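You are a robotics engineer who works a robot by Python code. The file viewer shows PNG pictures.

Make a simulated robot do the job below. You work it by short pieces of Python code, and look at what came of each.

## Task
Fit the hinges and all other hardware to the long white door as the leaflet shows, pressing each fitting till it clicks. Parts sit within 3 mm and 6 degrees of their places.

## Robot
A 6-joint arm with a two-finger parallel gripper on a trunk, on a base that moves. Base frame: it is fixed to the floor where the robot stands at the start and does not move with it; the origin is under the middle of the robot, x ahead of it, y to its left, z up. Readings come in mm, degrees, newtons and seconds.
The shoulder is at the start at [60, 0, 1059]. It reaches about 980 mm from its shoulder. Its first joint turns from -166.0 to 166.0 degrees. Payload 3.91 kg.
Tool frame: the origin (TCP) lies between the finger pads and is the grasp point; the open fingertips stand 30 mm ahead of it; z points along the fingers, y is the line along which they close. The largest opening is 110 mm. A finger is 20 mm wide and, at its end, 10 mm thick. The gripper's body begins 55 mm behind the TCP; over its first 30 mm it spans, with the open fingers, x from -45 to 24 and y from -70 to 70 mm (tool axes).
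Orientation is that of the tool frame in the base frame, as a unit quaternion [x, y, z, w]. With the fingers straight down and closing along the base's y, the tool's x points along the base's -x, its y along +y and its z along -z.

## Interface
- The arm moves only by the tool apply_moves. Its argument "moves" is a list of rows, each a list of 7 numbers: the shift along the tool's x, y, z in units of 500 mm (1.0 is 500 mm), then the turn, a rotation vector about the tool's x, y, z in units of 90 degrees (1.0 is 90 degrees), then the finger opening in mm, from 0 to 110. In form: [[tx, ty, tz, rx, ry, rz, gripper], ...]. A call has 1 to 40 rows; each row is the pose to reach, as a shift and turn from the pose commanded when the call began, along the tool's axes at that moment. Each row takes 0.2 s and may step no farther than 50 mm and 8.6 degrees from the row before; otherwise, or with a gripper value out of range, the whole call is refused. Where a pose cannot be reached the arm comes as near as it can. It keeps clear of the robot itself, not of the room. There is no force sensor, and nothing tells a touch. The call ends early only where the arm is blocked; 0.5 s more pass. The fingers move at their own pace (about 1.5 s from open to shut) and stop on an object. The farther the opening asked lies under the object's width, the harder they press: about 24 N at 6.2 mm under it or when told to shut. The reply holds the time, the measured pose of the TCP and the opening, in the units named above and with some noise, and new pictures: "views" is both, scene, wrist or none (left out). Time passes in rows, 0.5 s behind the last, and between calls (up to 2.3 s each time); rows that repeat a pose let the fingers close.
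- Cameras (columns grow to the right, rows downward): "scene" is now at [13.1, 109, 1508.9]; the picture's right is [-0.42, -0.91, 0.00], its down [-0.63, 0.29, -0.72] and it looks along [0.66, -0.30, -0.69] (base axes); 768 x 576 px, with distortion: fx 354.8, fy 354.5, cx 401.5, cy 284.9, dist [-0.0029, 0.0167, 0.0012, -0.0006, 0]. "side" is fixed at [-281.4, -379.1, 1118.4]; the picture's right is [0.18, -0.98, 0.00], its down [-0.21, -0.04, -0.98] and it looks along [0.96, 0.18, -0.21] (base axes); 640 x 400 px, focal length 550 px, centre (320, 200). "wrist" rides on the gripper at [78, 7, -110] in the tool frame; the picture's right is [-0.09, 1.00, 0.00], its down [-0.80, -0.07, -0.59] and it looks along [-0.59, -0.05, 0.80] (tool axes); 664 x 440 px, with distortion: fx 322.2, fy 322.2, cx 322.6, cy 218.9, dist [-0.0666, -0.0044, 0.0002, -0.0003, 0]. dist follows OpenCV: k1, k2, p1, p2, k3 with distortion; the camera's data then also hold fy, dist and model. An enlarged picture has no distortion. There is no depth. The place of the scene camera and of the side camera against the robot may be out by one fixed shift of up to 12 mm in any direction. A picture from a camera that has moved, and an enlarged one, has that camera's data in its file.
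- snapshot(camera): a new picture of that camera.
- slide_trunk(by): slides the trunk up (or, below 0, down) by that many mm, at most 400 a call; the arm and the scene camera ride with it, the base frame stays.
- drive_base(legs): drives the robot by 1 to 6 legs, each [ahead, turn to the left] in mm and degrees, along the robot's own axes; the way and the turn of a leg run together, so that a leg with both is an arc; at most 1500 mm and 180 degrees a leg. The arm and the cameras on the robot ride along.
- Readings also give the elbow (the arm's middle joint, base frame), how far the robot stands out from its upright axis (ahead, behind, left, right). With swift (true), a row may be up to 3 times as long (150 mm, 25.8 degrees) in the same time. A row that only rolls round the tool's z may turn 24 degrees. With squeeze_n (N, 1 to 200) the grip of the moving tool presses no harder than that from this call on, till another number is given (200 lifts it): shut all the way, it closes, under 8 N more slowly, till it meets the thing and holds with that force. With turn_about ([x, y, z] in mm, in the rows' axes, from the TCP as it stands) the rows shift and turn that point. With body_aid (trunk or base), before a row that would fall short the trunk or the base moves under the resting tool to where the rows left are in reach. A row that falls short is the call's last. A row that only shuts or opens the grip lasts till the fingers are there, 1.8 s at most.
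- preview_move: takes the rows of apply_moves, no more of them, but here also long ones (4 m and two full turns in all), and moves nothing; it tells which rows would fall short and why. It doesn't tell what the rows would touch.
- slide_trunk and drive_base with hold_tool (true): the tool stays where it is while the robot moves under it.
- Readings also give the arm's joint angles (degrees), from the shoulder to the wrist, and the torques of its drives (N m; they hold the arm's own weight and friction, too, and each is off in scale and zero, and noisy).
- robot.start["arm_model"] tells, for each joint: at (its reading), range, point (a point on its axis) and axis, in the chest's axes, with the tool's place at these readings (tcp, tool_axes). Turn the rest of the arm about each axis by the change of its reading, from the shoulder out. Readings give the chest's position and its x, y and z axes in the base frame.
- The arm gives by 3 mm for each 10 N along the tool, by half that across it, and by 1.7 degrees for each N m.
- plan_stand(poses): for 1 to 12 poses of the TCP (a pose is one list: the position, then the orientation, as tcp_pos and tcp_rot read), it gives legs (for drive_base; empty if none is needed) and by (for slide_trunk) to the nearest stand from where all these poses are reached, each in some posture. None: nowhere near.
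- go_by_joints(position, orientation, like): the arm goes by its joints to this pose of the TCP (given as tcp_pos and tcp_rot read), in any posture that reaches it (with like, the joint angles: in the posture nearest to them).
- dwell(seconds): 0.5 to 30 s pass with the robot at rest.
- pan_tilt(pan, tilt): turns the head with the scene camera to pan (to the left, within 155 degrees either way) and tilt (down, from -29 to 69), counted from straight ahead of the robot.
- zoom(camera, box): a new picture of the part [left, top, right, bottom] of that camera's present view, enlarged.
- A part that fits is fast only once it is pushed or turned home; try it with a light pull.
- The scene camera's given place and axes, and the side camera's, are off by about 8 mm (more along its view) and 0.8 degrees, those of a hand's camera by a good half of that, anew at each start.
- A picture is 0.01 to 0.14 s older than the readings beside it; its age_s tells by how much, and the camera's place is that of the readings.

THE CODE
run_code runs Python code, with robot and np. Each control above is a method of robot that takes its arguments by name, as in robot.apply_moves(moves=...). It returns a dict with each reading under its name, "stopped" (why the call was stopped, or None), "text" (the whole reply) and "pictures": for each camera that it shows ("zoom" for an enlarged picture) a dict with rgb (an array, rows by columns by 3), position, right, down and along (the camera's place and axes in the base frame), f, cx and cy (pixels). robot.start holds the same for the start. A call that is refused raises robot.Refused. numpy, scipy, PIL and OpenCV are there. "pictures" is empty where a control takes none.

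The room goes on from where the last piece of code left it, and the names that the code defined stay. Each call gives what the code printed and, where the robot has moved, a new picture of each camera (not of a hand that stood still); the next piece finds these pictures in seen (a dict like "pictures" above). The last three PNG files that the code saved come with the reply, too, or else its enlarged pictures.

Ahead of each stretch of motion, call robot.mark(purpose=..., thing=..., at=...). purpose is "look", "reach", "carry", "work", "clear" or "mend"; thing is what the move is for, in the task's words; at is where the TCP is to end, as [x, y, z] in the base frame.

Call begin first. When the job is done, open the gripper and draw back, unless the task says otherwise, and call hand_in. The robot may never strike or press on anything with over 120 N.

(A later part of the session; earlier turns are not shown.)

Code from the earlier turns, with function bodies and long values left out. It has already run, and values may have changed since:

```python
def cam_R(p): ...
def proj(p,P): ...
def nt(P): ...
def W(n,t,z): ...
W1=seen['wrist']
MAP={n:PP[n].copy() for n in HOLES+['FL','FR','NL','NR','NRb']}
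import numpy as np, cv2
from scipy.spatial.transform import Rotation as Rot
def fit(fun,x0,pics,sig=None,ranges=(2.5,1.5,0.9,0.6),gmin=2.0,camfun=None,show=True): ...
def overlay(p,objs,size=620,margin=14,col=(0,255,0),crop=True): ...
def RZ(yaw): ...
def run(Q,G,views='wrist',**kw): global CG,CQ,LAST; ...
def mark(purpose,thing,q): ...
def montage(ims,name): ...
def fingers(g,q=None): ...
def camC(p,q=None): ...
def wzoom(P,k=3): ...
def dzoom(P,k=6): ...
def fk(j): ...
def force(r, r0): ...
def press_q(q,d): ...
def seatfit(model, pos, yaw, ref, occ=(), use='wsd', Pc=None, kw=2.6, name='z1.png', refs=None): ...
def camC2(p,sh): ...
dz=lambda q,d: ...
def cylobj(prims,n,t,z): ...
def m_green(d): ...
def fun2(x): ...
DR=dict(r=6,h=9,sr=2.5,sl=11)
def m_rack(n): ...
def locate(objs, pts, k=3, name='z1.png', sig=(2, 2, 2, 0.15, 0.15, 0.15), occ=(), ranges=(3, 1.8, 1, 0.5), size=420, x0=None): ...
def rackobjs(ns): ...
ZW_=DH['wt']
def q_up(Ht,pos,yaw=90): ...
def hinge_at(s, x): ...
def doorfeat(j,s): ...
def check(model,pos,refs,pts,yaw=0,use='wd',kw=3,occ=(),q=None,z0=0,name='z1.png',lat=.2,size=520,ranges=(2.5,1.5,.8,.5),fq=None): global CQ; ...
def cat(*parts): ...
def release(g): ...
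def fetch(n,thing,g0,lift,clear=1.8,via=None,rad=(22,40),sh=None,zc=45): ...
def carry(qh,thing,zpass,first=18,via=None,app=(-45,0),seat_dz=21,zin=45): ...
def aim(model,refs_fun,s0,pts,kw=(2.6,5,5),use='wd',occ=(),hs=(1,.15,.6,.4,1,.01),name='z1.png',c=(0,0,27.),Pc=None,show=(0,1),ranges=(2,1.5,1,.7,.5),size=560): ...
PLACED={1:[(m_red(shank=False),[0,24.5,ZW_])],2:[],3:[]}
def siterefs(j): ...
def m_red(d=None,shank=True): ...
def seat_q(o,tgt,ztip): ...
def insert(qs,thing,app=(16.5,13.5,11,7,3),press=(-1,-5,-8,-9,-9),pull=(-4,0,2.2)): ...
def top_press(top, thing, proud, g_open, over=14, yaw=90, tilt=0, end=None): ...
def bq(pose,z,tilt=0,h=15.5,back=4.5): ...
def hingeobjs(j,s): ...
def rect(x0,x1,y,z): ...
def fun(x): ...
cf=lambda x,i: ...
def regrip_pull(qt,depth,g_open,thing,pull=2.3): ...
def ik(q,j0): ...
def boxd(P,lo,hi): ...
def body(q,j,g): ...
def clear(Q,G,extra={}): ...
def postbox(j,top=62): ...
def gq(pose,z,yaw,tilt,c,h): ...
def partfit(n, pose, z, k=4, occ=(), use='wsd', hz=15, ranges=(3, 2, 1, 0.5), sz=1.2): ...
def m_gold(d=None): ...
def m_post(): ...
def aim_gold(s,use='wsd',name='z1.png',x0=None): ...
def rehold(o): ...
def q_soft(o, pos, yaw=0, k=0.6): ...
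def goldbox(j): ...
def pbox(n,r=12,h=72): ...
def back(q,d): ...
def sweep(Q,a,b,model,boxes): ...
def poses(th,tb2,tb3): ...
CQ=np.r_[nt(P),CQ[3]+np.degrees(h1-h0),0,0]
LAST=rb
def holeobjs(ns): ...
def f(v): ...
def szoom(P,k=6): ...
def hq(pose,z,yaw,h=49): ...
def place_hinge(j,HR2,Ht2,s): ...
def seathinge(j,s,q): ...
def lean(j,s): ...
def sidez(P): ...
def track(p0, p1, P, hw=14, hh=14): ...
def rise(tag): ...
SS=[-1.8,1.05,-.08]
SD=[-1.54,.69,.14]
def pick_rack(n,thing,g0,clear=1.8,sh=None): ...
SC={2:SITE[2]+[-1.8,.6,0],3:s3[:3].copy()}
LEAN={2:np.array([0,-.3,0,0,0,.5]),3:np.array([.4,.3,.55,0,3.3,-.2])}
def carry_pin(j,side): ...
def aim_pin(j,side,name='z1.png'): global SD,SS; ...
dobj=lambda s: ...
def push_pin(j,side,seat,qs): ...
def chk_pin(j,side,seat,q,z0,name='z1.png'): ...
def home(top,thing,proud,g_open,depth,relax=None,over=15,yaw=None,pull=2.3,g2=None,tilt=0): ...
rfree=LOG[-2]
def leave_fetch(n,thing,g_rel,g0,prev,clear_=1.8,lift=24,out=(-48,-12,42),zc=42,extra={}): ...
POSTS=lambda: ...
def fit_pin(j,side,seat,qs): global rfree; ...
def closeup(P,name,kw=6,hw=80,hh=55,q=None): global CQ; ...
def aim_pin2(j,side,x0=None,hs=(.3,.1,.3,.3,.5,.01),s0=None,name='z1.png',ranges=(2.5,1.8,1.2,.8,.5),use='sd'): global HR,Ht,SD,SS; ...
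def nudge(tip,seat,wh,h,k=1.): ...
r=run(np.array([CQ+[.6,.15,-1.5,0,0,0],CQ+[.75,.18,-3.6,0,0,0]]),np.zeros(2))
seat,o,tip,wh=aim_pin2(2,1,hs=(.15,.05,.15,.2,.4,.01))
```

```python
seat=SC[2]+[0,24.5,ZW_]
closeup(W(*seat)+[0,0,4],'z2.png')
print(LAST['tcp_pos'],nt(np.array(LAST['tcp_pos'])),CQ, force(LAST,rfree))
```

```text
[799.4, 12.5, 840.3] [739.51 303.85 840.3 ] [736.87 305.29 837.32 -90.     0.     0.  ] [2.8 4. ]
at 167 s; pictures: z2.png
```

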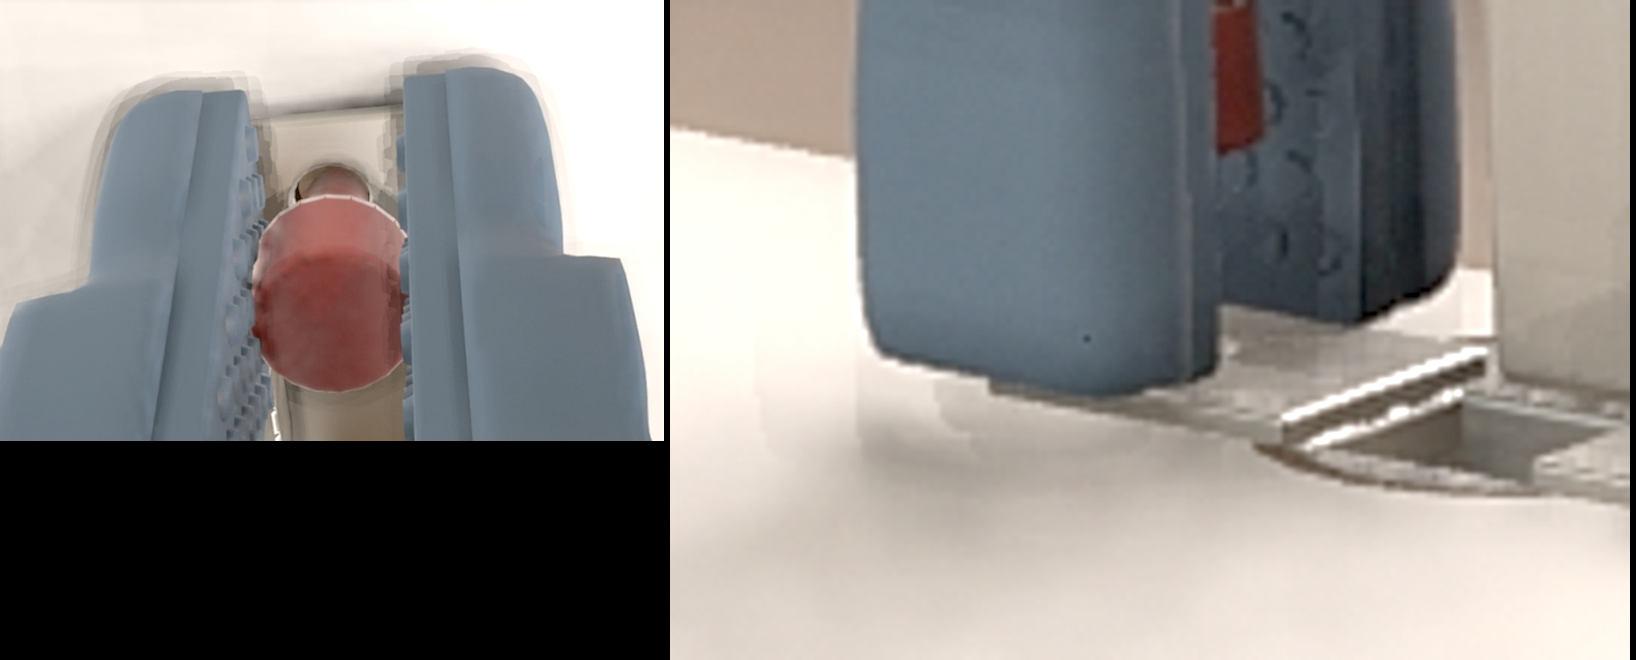

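```python
mark('mend','red pin',CQ+[-.2,-.15,-1.0,0,0,0])
r=run(np.array([CQ+[-.2,-.15,-1.0,0,0,0]]),np.zeros(1))
print(nt(np.array(r['tcp_pos'])),CQ,force(r,rfree),r['gripper_width'])
seat,o,tip,wh=aim_pin2(2,1,hs=(.15,.05,.15,.2,.4,.01))
closeup(W(*seat)+[0,0,4],'z2.png')
```

```text
t 167.3 rows 1 cmd [736.67 305.14 836.32 -90.     0.     0.  ] err [ 2.74 -1.33  3.98] [0.38 0.15 0.09] grip 10.8 J [-31.7, 43.8, 0.0, 100.0, 0.6, 36.1, 121.2] tq [0.88, -21.3, -0.94, -4.43, 0.08, 0.56, -0.06] chestz 1058.9 
[739.41 303.81 840.3 ] [736.67 305.14 836.32 -90.     0.     0.  ] [ 5.7 10.1] 10.8
  fit n 1084 median err mm 0.13
pin [-0.01 -0.   -0.04  0.   -0.06  0.  ] sd [0.08 0.04 0.12 0.2  0.37 0.01] 
site [736.22 279.9  803.83] change [-0.25 -0.08 -0.34] sd [0.1  0.15 0.18]
hinge [ 0.2  -0.39  0.16  0.2   0.66  1.39] wing hole off [-0.34 -0.4   2.  ] 
TIP rel. hole [ 0.4  -0.07 -1.18] pin axis lean (n,t) deg [0.01 4.56]
at 167 s; pictures: scene, wrist, side, z1.png, z2.png
```

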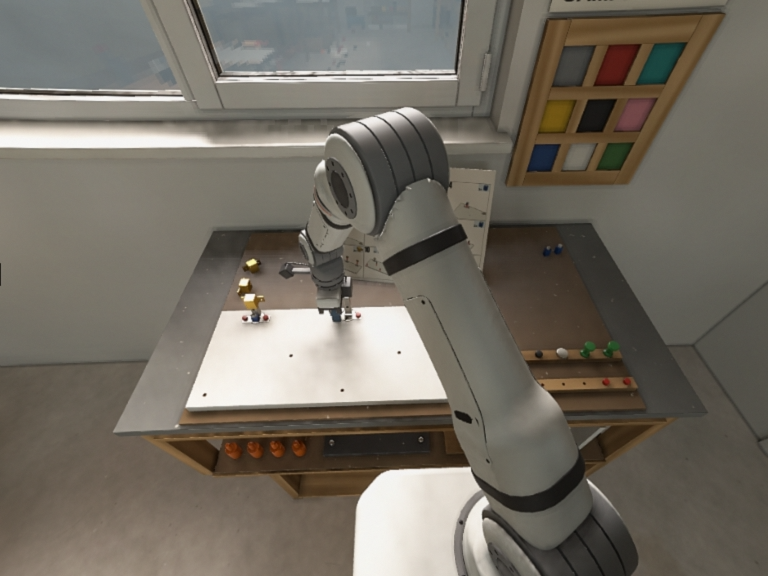

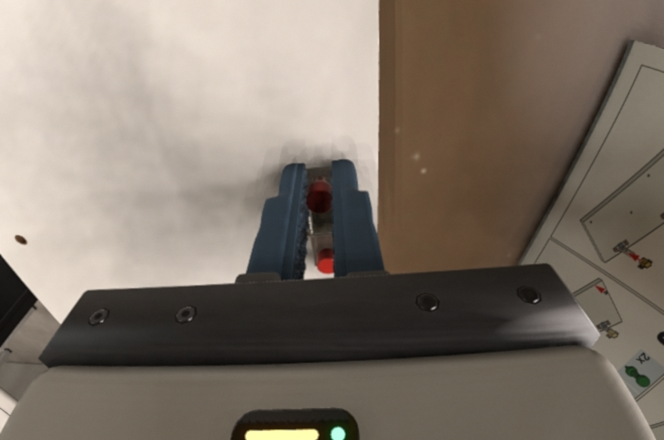

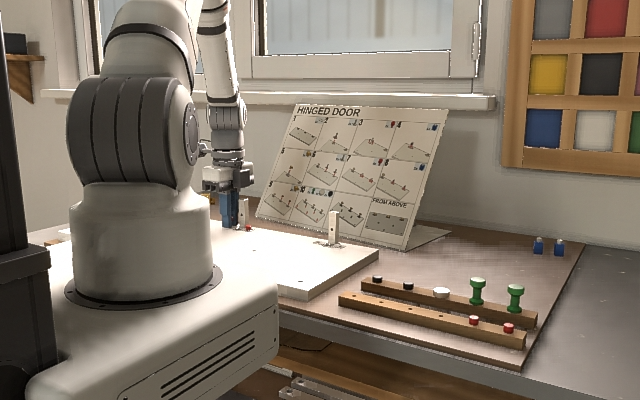

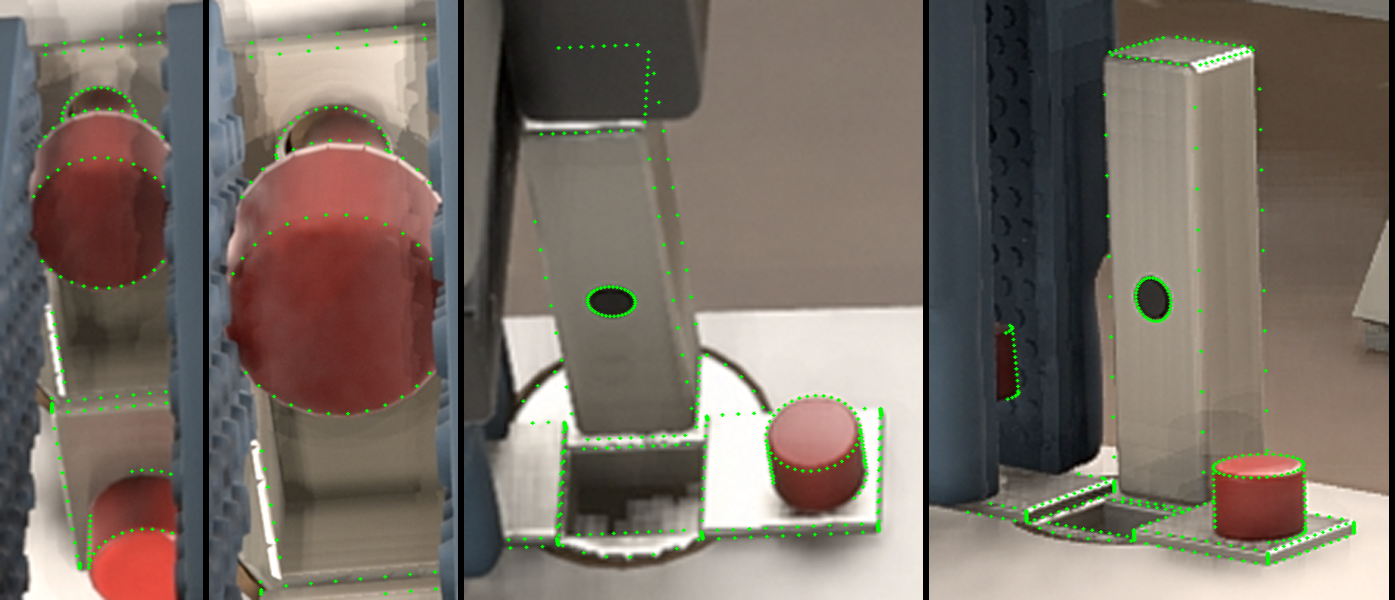

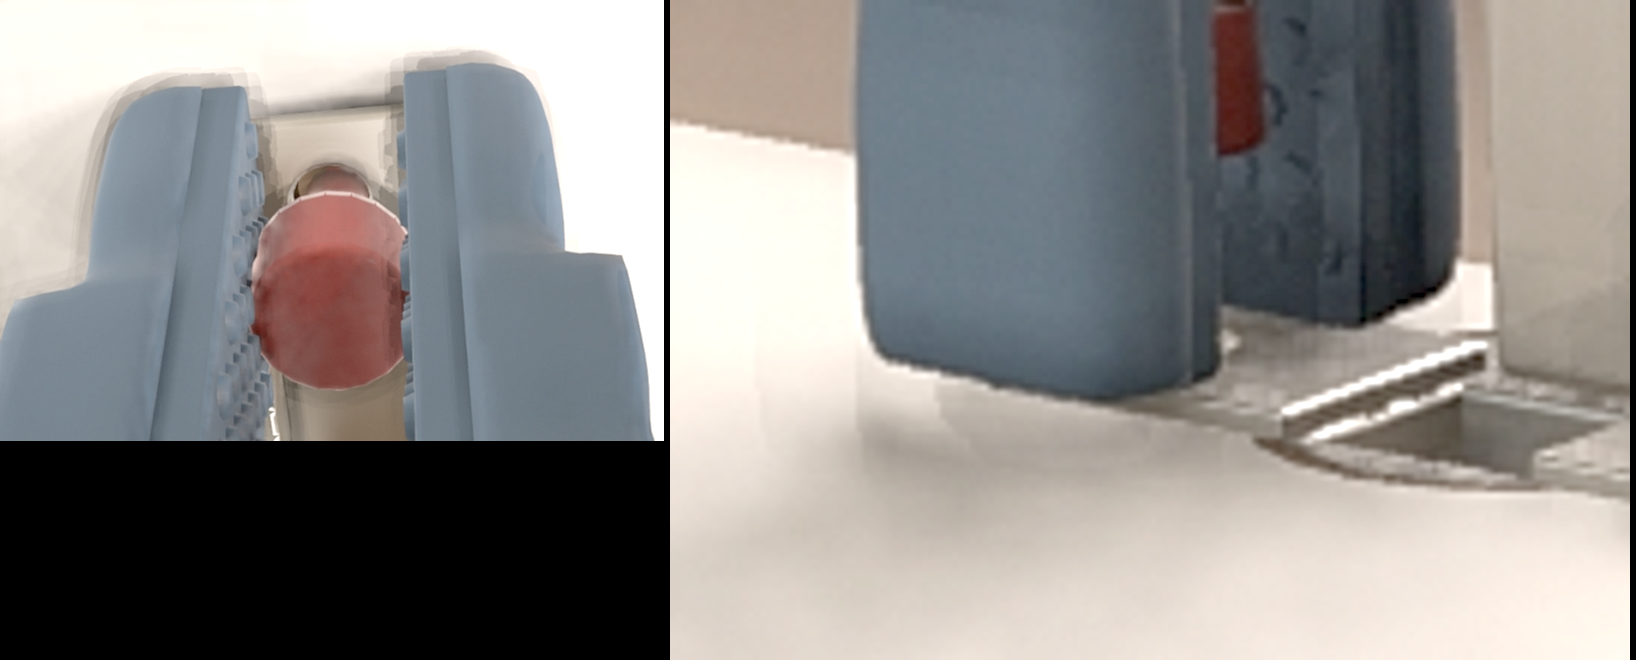

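```python
r=run(np.array([dz(CQ,.4)]),np.array([15.]))
print(nt(np.array(r['tcp_pos'])),CQ,force(r,rfree),r['gripper_width'])
closeup(W(*seat)+[0,0,4],'z2.png')
```

```text
t 168.3 rows 1 cmd [736.67 305.14 836.72 -90.     0.     0.  ] err [ 2.17 -1.23  2.68] [-0.16 -0.03  0.09] grip 19.2 J [-31.9, 43.9, 0.0, 100.0, -0.2, 36.0, 122.0] tq [-1.03, -24.15, -1.21, -5.65, 0.2, 0.47, 0.09] chestz 1058.8 
[738.84 303.91 839.4 ] [736.67 305.14 836.72 -90.     0.     0.  ] [0.6 5.2] 19.2
at 168 s; pictures: scene, wrist, side, z2.png
```

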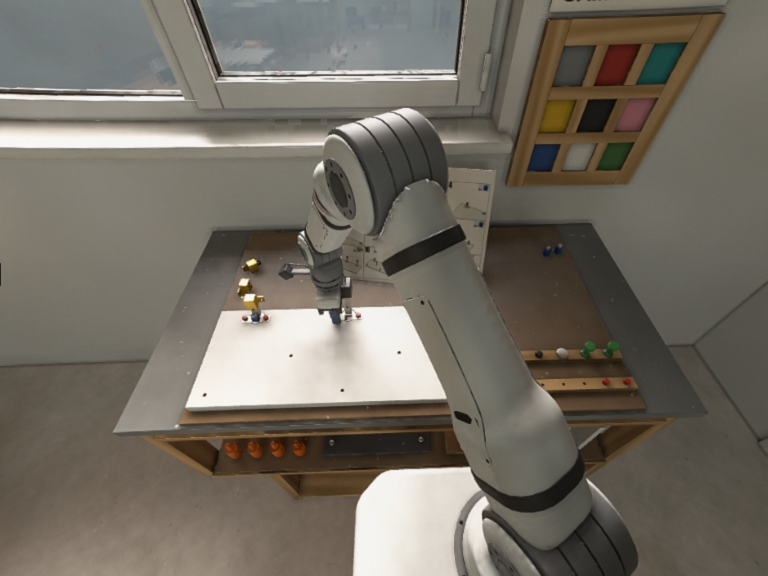

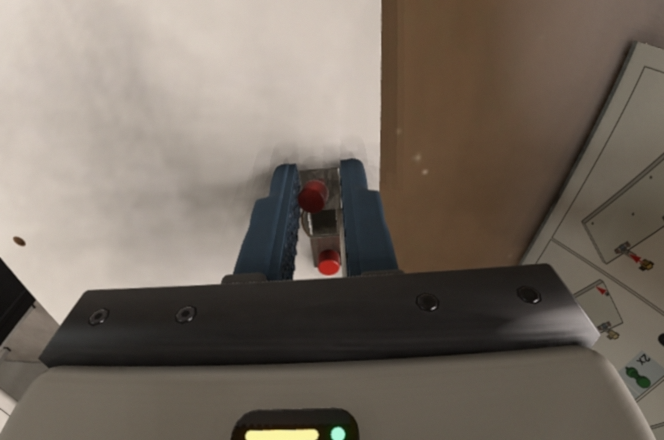

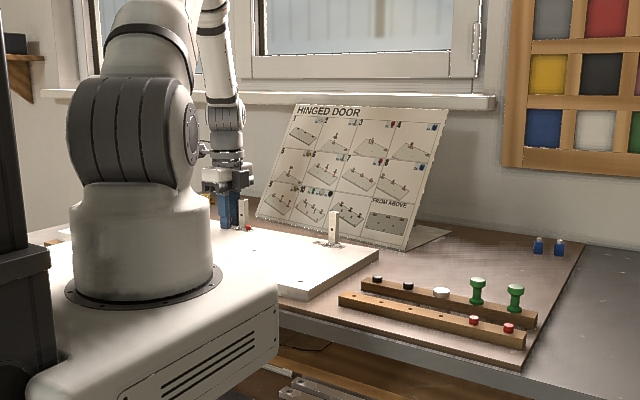

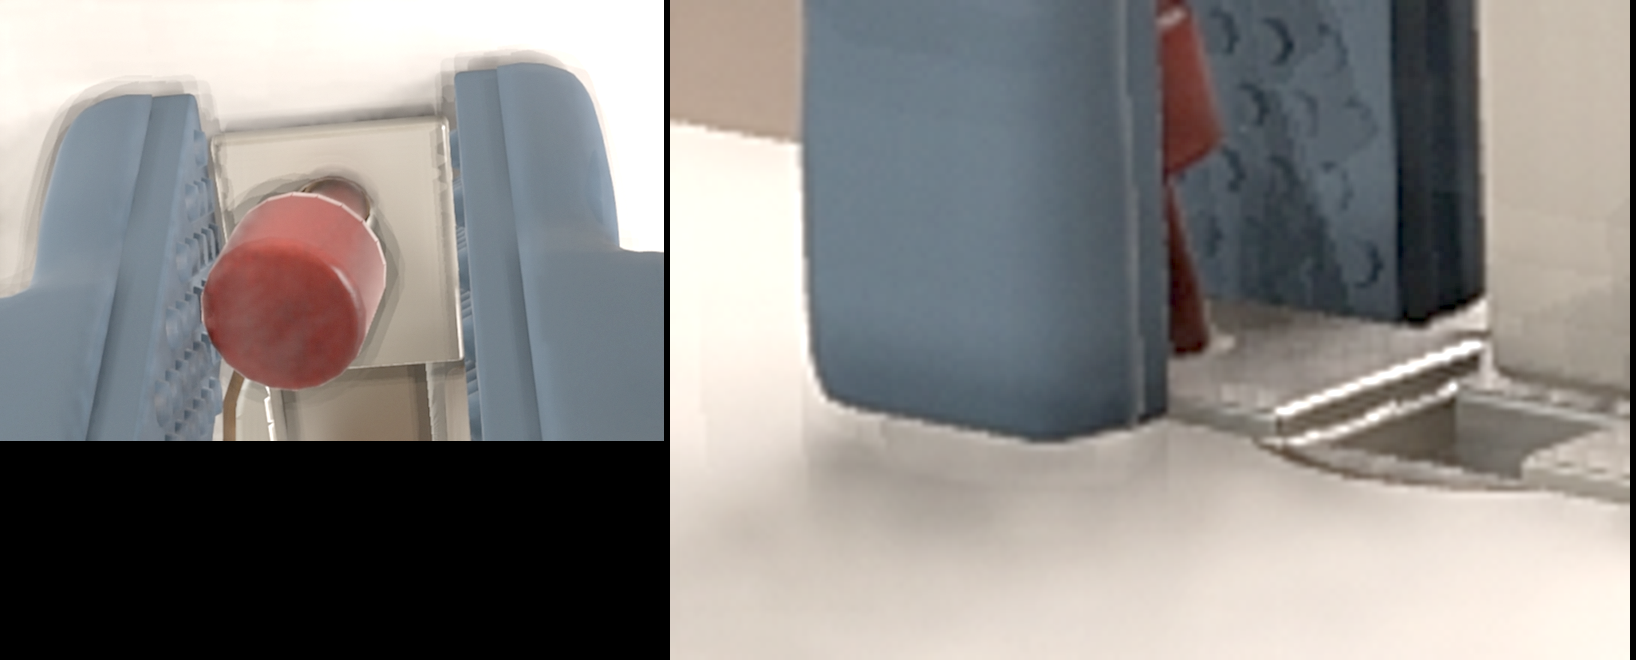

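```python
def free_pin(j,side,x0,name='z1.png',ranges=(2.5,1.8,1.2,.8,.5),sig=(.7,.7,1.5,8,8)):
    global SS,SD
    s0=SC[j]; hole=s0+[0,24.5*side,ZW_]; Pc=W(*s0)+[0,0,18]; oc=[fingers(LAST['gripper_width']),dobj(s0)]
    pl=[wzoom(W(*s0)+[0,0,12],2.4),wzoom(W(*hole)+[0,0,10],5)]; b=camC(W1)
    for n in('kL','kR','bR','cap'):
        c=cam_R(b)@(MAP[n]-b['position']); u,v=proj(b,MAP[n])[0]
        if c[2]>50 and np.hypot(*c[:2])/c[2]<1.3 and 10<u<654 and 10<v<255: pl.append(wzoom(MAP[n],5))
    kind=[0]*len(pl)+[1,2]; pl+=[szoom(Pc),dzoom(Pc)]; pl=[dict(p,occ=oc) for p in pl]
    def fun(x):
        dR=Rot.from_rotvec(W(*np.radians(x[20:23]))).as_matrix(); C=W(*x[5:8])
        ax=W(np.tan(np.radians(x[3])),np.tan(np.radians(x[4])),1); ax/=np.linalg.norm(ax); v=np.cross([0,0,1],ax); Rp=Rot.from_rotvec(v/max(np.linalg.norm(v),1e-9)*np.arccos(ax[2])).as_matrix()
        tip=W(*(x[5:8]+[0,24.5*side,ZW_]+x[:3]))
        L=[(m_red(),Rp,tip+ax*DR['sl']),hinge_at(x[5:8],x[8:14]),doorfeat(j,x[5:8])]+[(m,RZ(0),W(*(x[5:8]+o))) for m,o in PLACED[j]]
        return [(m,dR@R,dR@(t-C)+C) for m,R,t in L]
    cf=lambda x,i:pl[i] if kind[i]==0 else dict(pl[i],position=pl[i]['position']+W(*x[11+3*kind[i]:14+3*kind[i]]))
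    x,sd=fit(fun,np.r_[x0,s0,LEAN[j],SS,SD,0,0,0],pl,list(sig)+[2]*3+[.2,.2,.1,.2,.3,.3]+[2]*6+[.15]*3,camfun=cf,ranges=ranges)
    print('tip rel hole',x[:3],'lean',x[3:5],'sd',sd[:5],'\nsite',x[5:8],'change',x[5:8]-s0,'hinge',x[8:14])
    SC[j]=x[5:8].copy(); LEAN[j]=x[8:14].copy(); SS=x[14:17].copy(); SD=x[17:20].copy()
    montage([overlay(cf(x,i),fun(x)[:2]+fun(x)[3:],600) for i in (0,1,len(pl)-2,len(pl)-1)],name); return x
xp=free_pin(2,1,[0,0,-1.8,-12,4.5])
```

```text
fit n 1454 median err mm 0.14
tip rel hole [ 0.17  0.07 -1.1 ] lean [-9.66  8.21] sd [0.19 0.31 0.27 0.56 0.87] 
site [736.72 280.01 806.11] change [0.5  0.1  2.28] hinge [-0.21 -0.41  0.15  0.25  0.2   0.82]
at 168 s; pictures: z1.png
```

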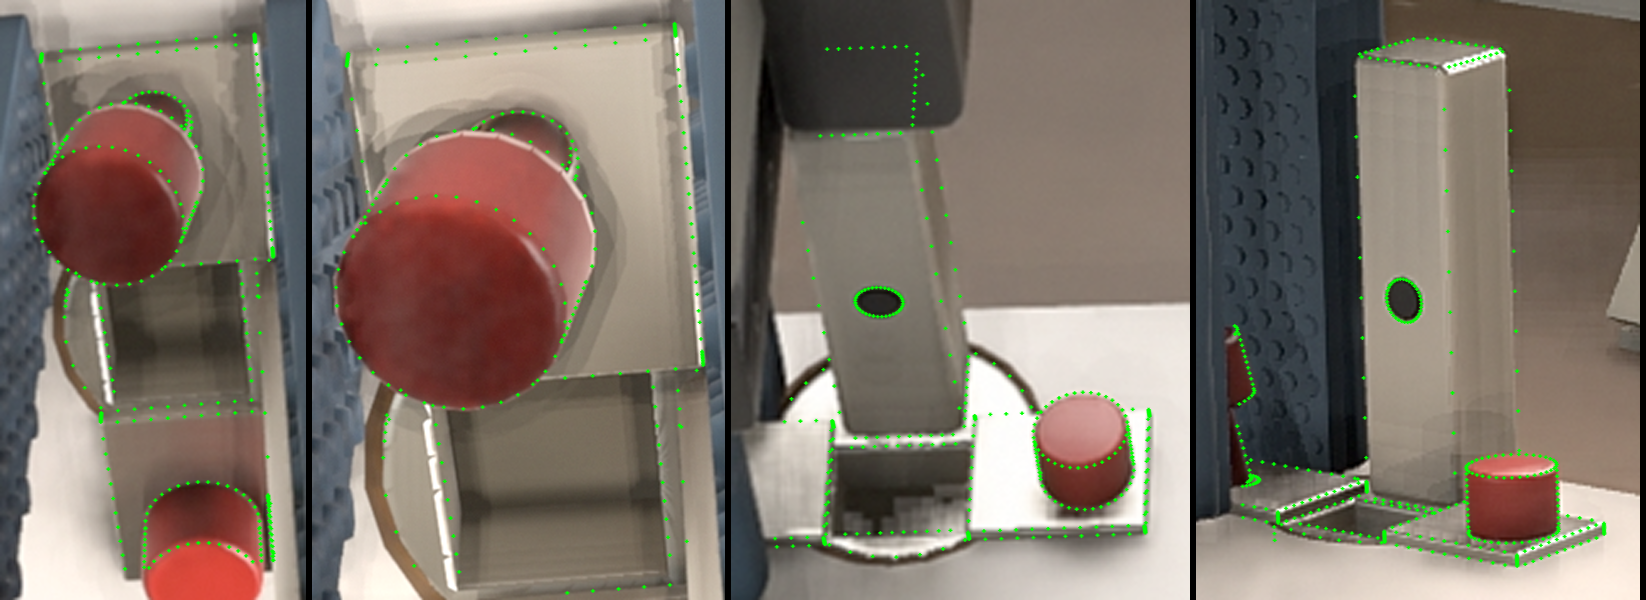

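```python
q0=CQ.copy()
mark('mend','red pin',q0+[0,-3.5,0,0,0,0])
Q=[q0]+[q0+[0,-d,0,0,0,0] for d in (.8,1.7,2.6,3.4)]
r=run(np.array(Q),np.full(5,15.),squeeze_n=1.5)
print(nt(np.array(r['tcp_pos'])),CQ,force(r,rfree),r['gripper_width'])
closeup(W(*seat)+[0,0,4],'z2.png')
xp=free_pin(2,1,[.17,.07,-1.1,-9.7,1])
```

```text
t 169.7 rows 5 cmd [736.67 301.74 836.72 -90.     0.     0.  ] err [1.69 0.37 1.78] [0.13 0.19 0.09] grip 19.0 J [-31.5, 43.8, 0.0, 100.4, 0.4, 35.9, 121.2] tq [-0.57, -24.03, -1.02, -5.21, 0.11, 0.69, 0.16] chestz 1058.8 
[738.36 302.11 838.5 ] [736.67 301.74 836.72 -90.     0.     0.  ] [0.8 7. ] 19.0
  fit n 1412 median err mm 0.14
tip rel hole [ 0.7   0.18 -2.28] lean [-12.36   5.66] sd [0.24 0.37 0.51 0.75 0.98] 
site [736.79 279.67 805.97] change [ 0.07 -0.33 -0.13] hinge [-0.32 -0.32  0.14  0.25 -0.03  0.25]
at 170 s; pictures: scene, wrist, side, z2.png, z1.png
```

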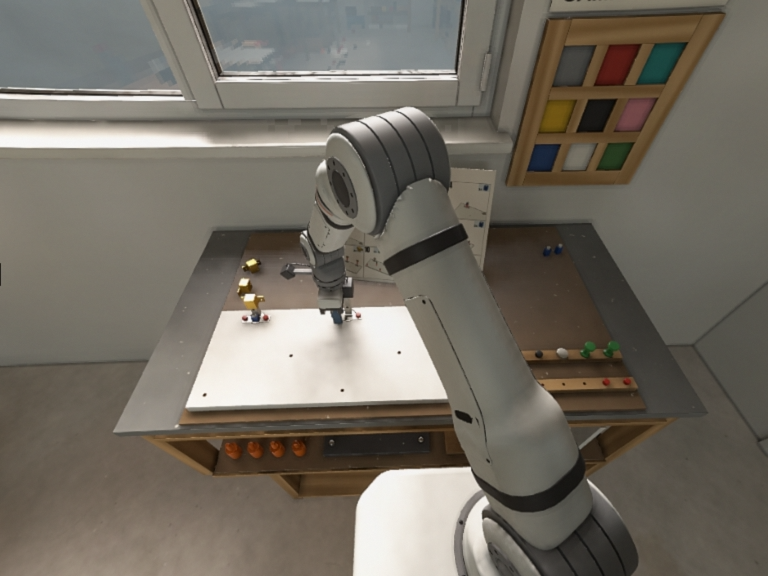

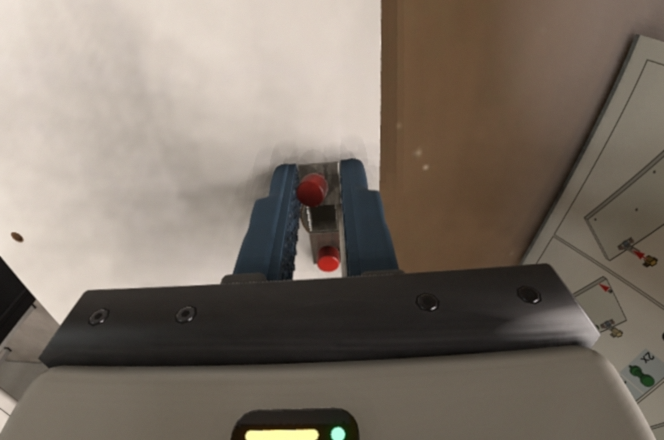

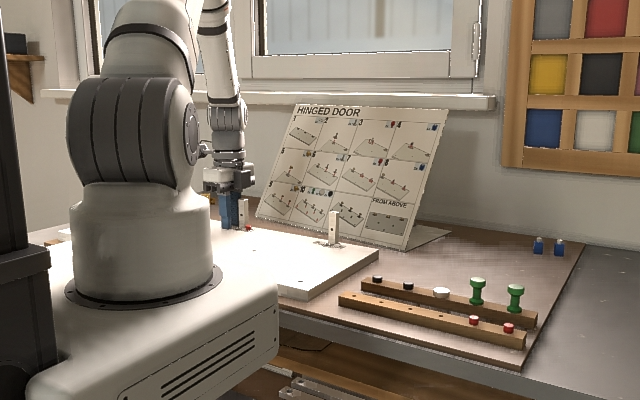

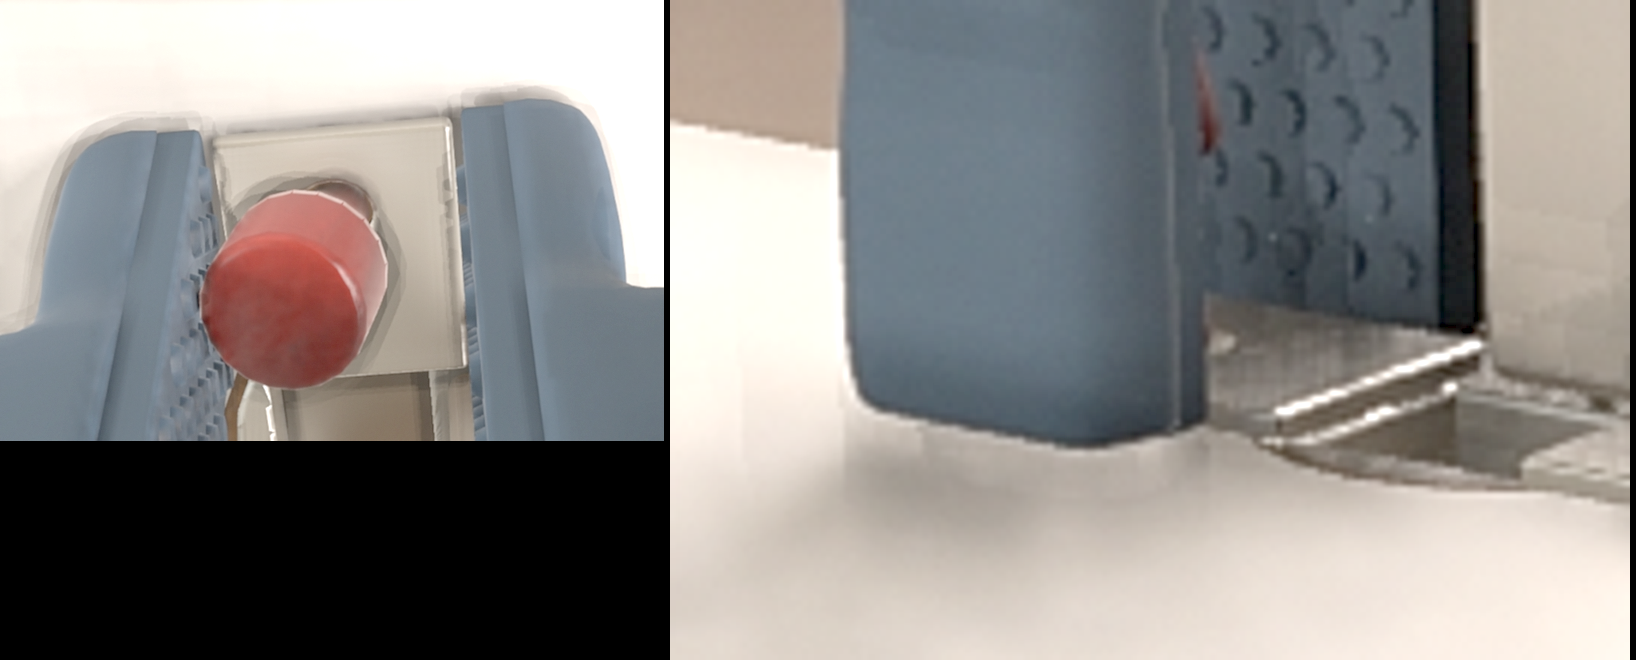

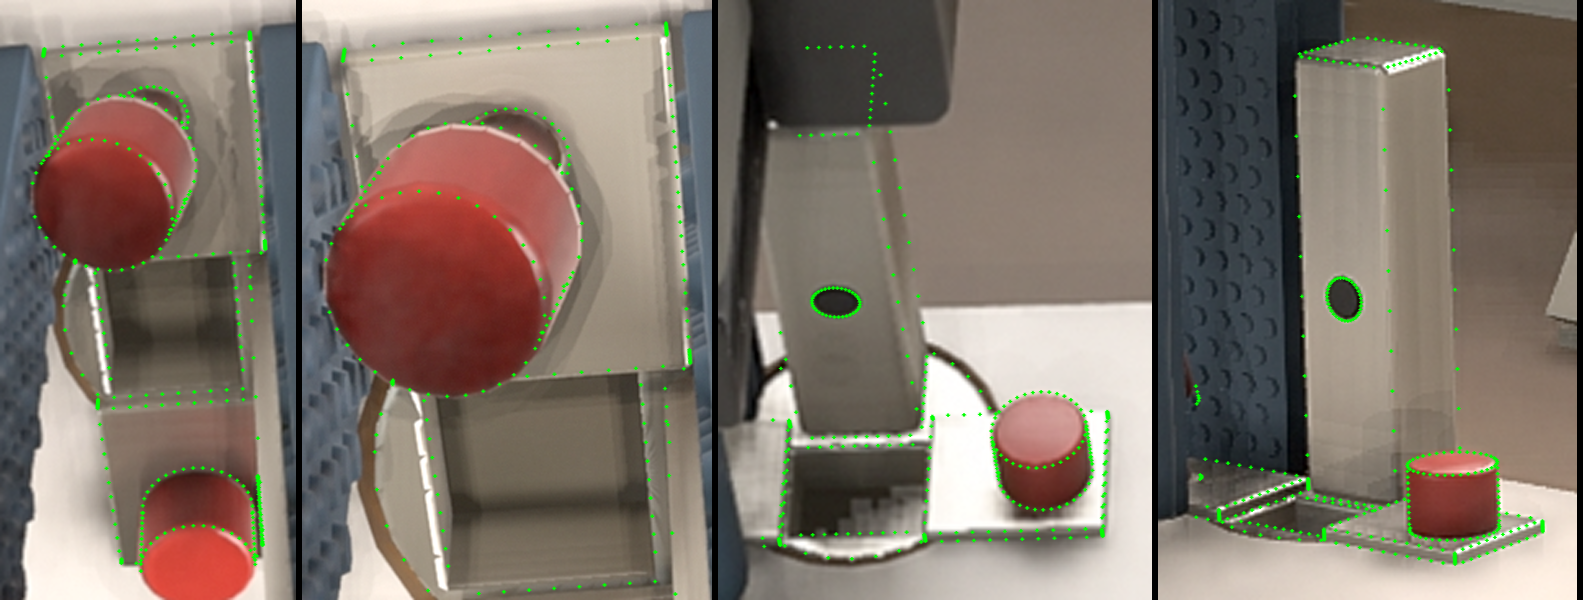

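```python
q0=CQ.copy()
qe=q0+[0,3.6,12.5,0,0,0]
mark('mend','red pin',qe)
Q=[q0+[0,0,2.5,0,0,0],q0+[0,.8,6,0,0,0],q0+[0,2.2,9.5,0,0,0],qe]
r=run(np.array(Q),np.full(4,15.))
print(nt(np.array(r['tcp_pos'])),CQ,force(r,rfree),r['gripper_width'])
closeup(W(*seat)+[0,0,6],'z2.png')
```

```text
t 170.8 rows 4 cmd [736.67 305.34 849.22 -90.     0.     0.  ] err [ 2.21 -0.98  1.68] [0.03 0.25 0.09] grip 14.9 J [-31.8, 42.8, 0.0, 99.8, 0.3, 37.6, 121.4] tq [0.1, -24.15, -0.75, -7.27, 0.14, 0.2, -0.03] chestz 1058.8 
[738.88 304.35 850.9 ] [736.67 305.34 849.22 -90.     0.     0.  ] [ 0.6 -1.3] 14.9
at 171 s; pictures: scene, wrist, side, z2.png
```

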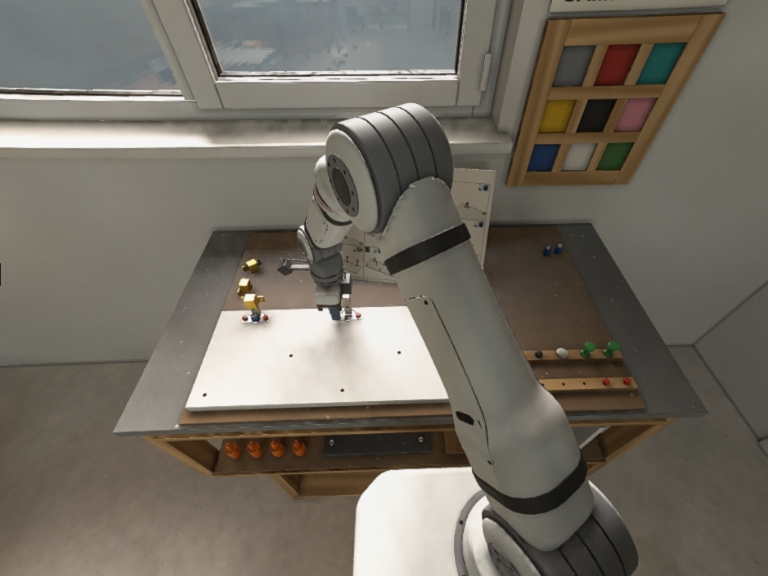

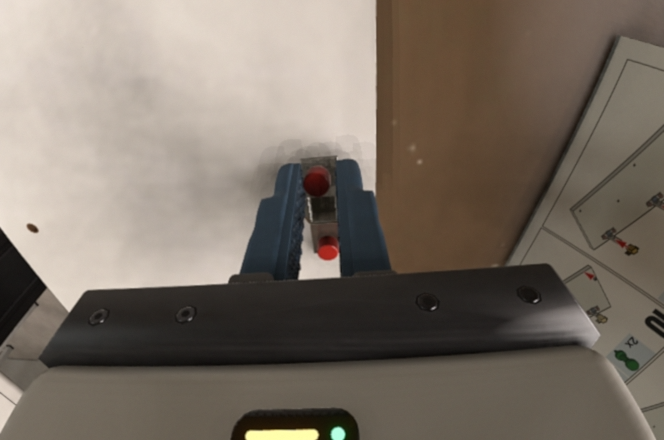

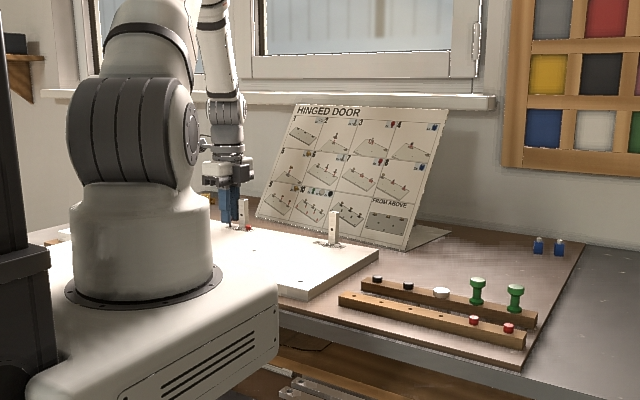

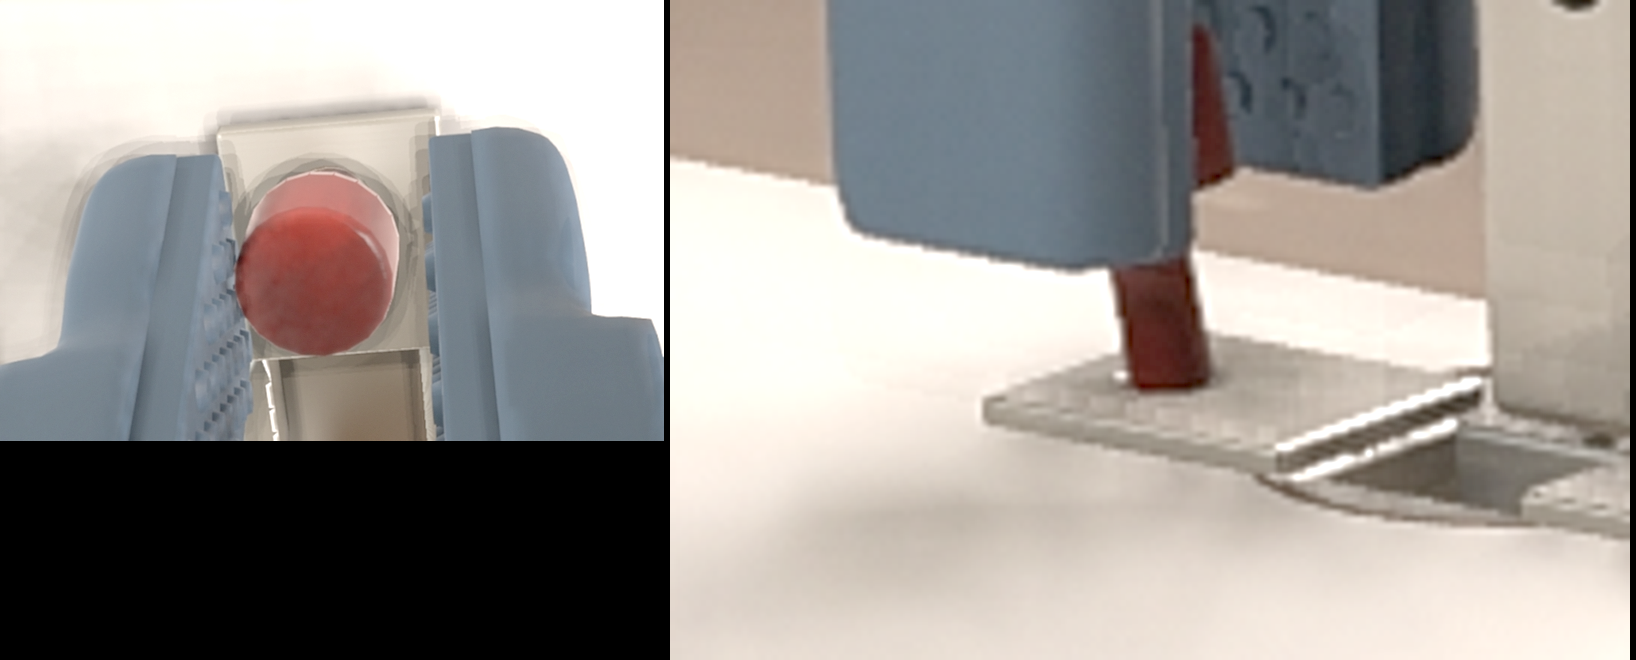

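```python
xp=free_pin(2,1,[.2,0,-1.8,-4,6])
```

```text
fit n 1438 median err mm 0.14
tip rel hole [ 0.17 -0.09 -1.  ] lean [-3.59  9.7 ] sd [0.24 0.27 0.23 0.69 0.75] 
site [736.47 280.34 806.09] change [-0.32  0.67  0.12] hinge [-0.36 -0.33  0.15  0.23  0.23  0.56]
at 171 s; pictures: z1.png
```

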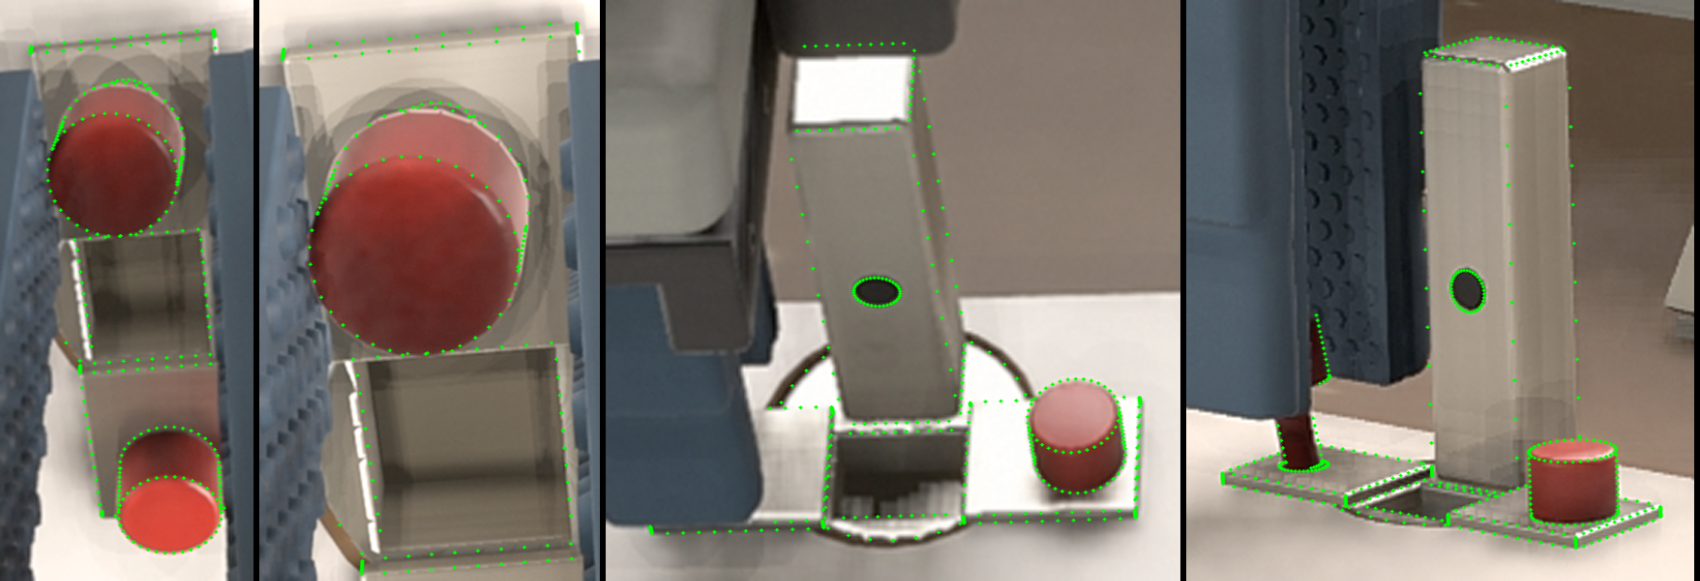

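```python
q0=CQ.copy()
qe=q0+[0,-3.3,0,0,0,0]
mark('mend','red pin',qe)
Q=[q0,q0+[0,-1.2,0,0,0,0],q0+[0,-2.4,0,0,0,0],qe]
r=run(np.array(Q),np.zeros(4),squeeze_n=3)
print(nt(np.array(r['tcp_pos'])),CQ,force(r,rfree),r['gripper_width'])
closeup(W(*seat)+[0,0,6],'z2.png')
xp=free_pin(2,1,[0,-.3,-1.,0,1])
```

```text
t 172.1 rows 4 cmd [736.67 302.04 849.22 -90.     0.     0.  ] err [ 1.86 -0.08  1.38] [0.03 0.25 0.09] grip 12.1 J [-31.5, 42.7, 0.0, 100.1, 0.4, 37.5, 121.1] tq [0.79, -24.2, -1.1, -5.79, -0.01, 0.14, -0.05] chestz 1058.9 
[738.53 301.96 850.6 ] [736.67 302.04 849.22 -90.     0.     0.  ] [0.5 4.6] 12.1
  fit n 1353 median err mm 0.14
tip rel hole [-0.2  -1.21 -0.9 ] lean [1.14 6.97] sd [0.24 0.25 0.18 0.71 0.72] 
site [736.45 278.7  805.73] change [-0.03 -1.64 -0.36] hinge [-0.33 -0.42  0.16  0.21  0.26  0.69]
at 172 s; pictures: scene, wrist, side, z2.png, z1.png
```

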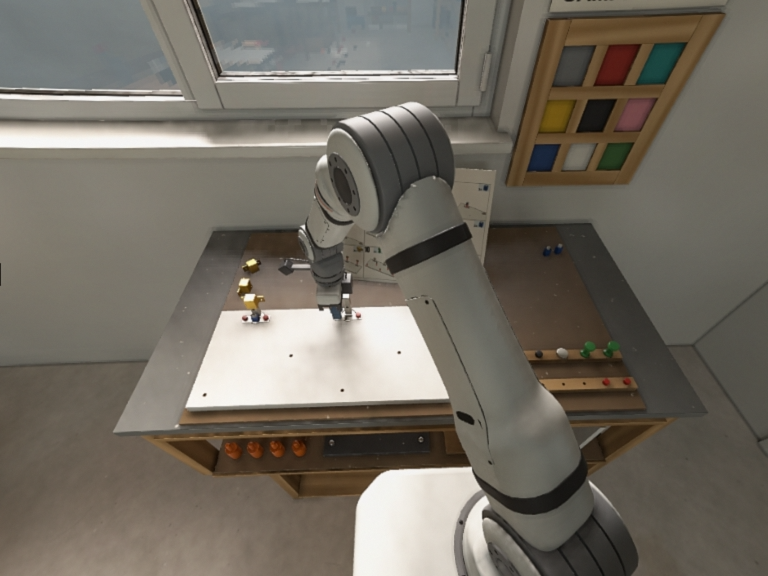

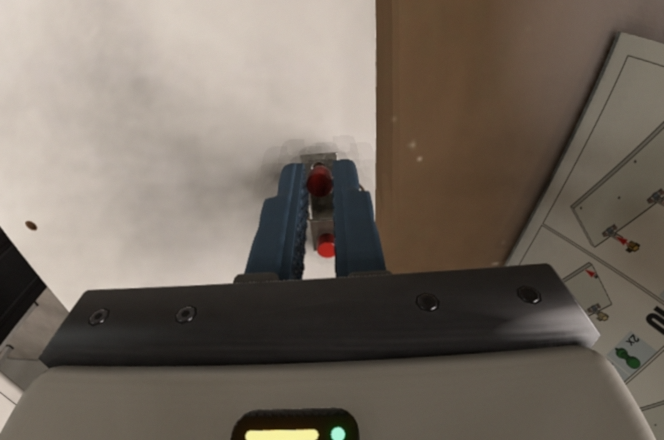

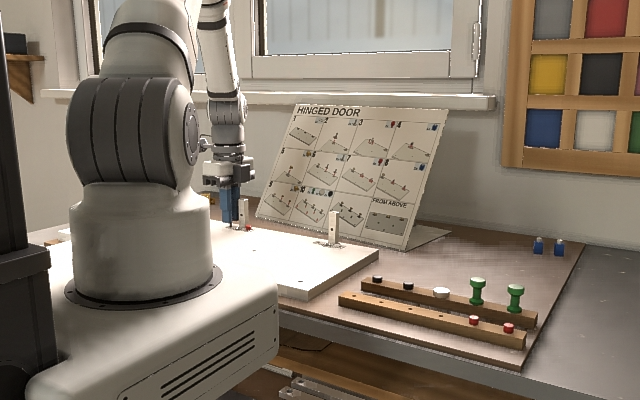

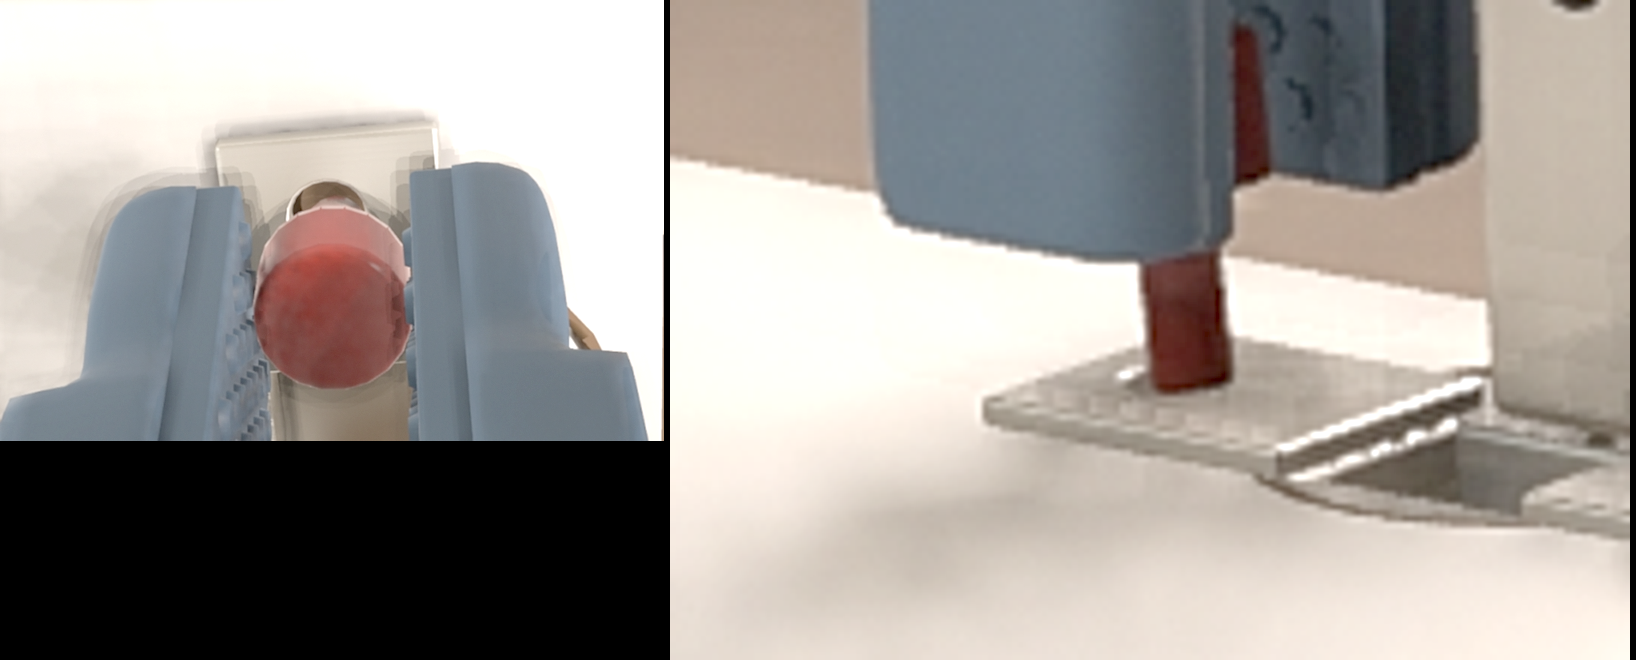

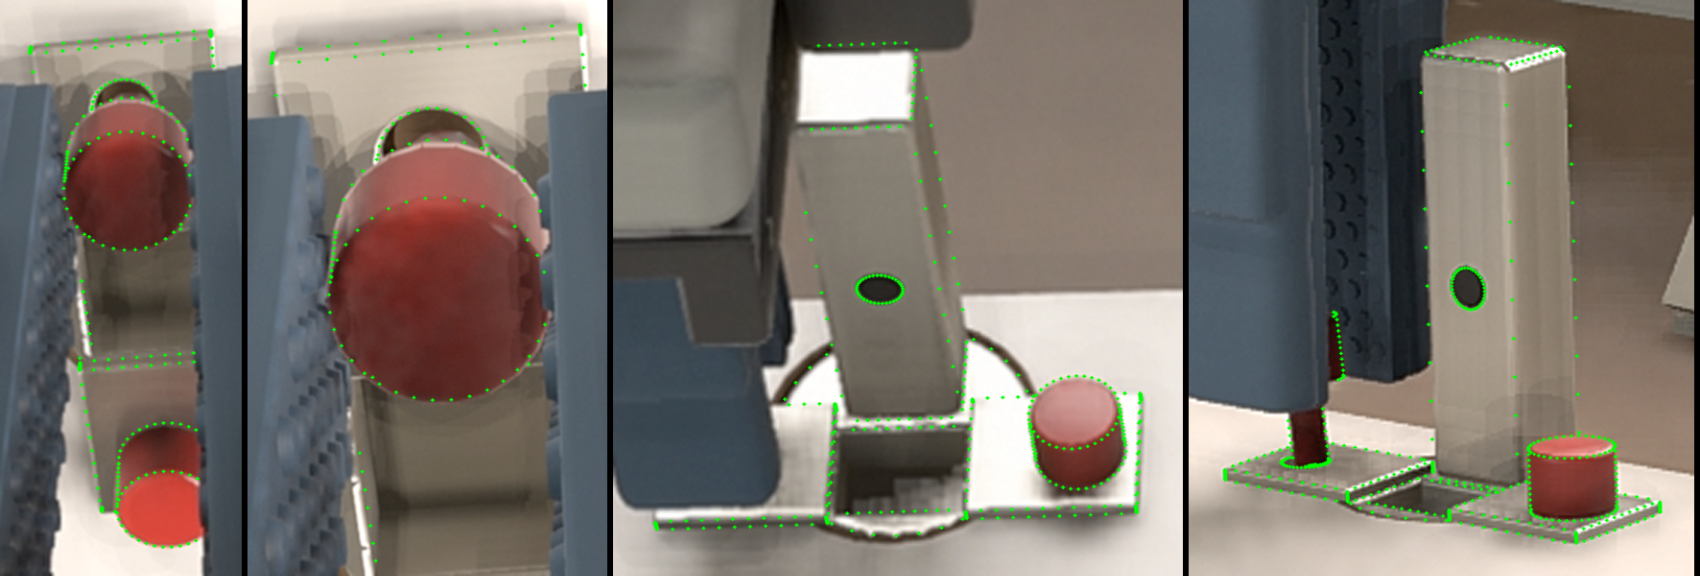

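```python
q0=CQ.copy()
qe=q0+[0,-2.2,0,0,0,0]
mark('mend','red pin',qe)
Q=[q0+[0,-1.1,0,0,0,0],qe]
r=run(np.array(Q),np.zeros(2))
print(nt(np.array(r['tcp_pos'])),CQ,force(r,rfree),r['gripper_width'])
closeup(W(*seat)+[0,0,6],'z2.png')
xp=free_pin(2,1,[-.2,-1.2,-.9,1,1])
```

```text
t 172.9 rows 2 cmd [736.67 299.84 849.22 -90.     0.     0.  ] err [ 0.81 -0.97  0.88] [0.03 0.25 0.09] grip 12.1 J [-31.3, 42.4, 0.0, 100.6, 0.4, 37.2, 120.9] tq [0.29, -23.82, -0.92, -6.88, 0.06, 0.14, 0.0] chestz 1058.8 
[737.49 298.87 850.1 ] [736.67 299.84 849.22 -90.     0.     0.  ] [1.2 0.2] 12.1
  fit n 1423 median err mm 0.15
tip rel hole [-1.49 -3.27  3.62] lean [2.97 8.82] sd [0.21 0.21 0.21 0.67 0.67] 
site [737.48 279.73 805.81] change [1.04 1.03 0.07] hinge [-0.35 -0.36  0.12  0.18  0.29  0.81]
at 173 s; pictures: scene, wrist, side, z2.png, z1.png
```

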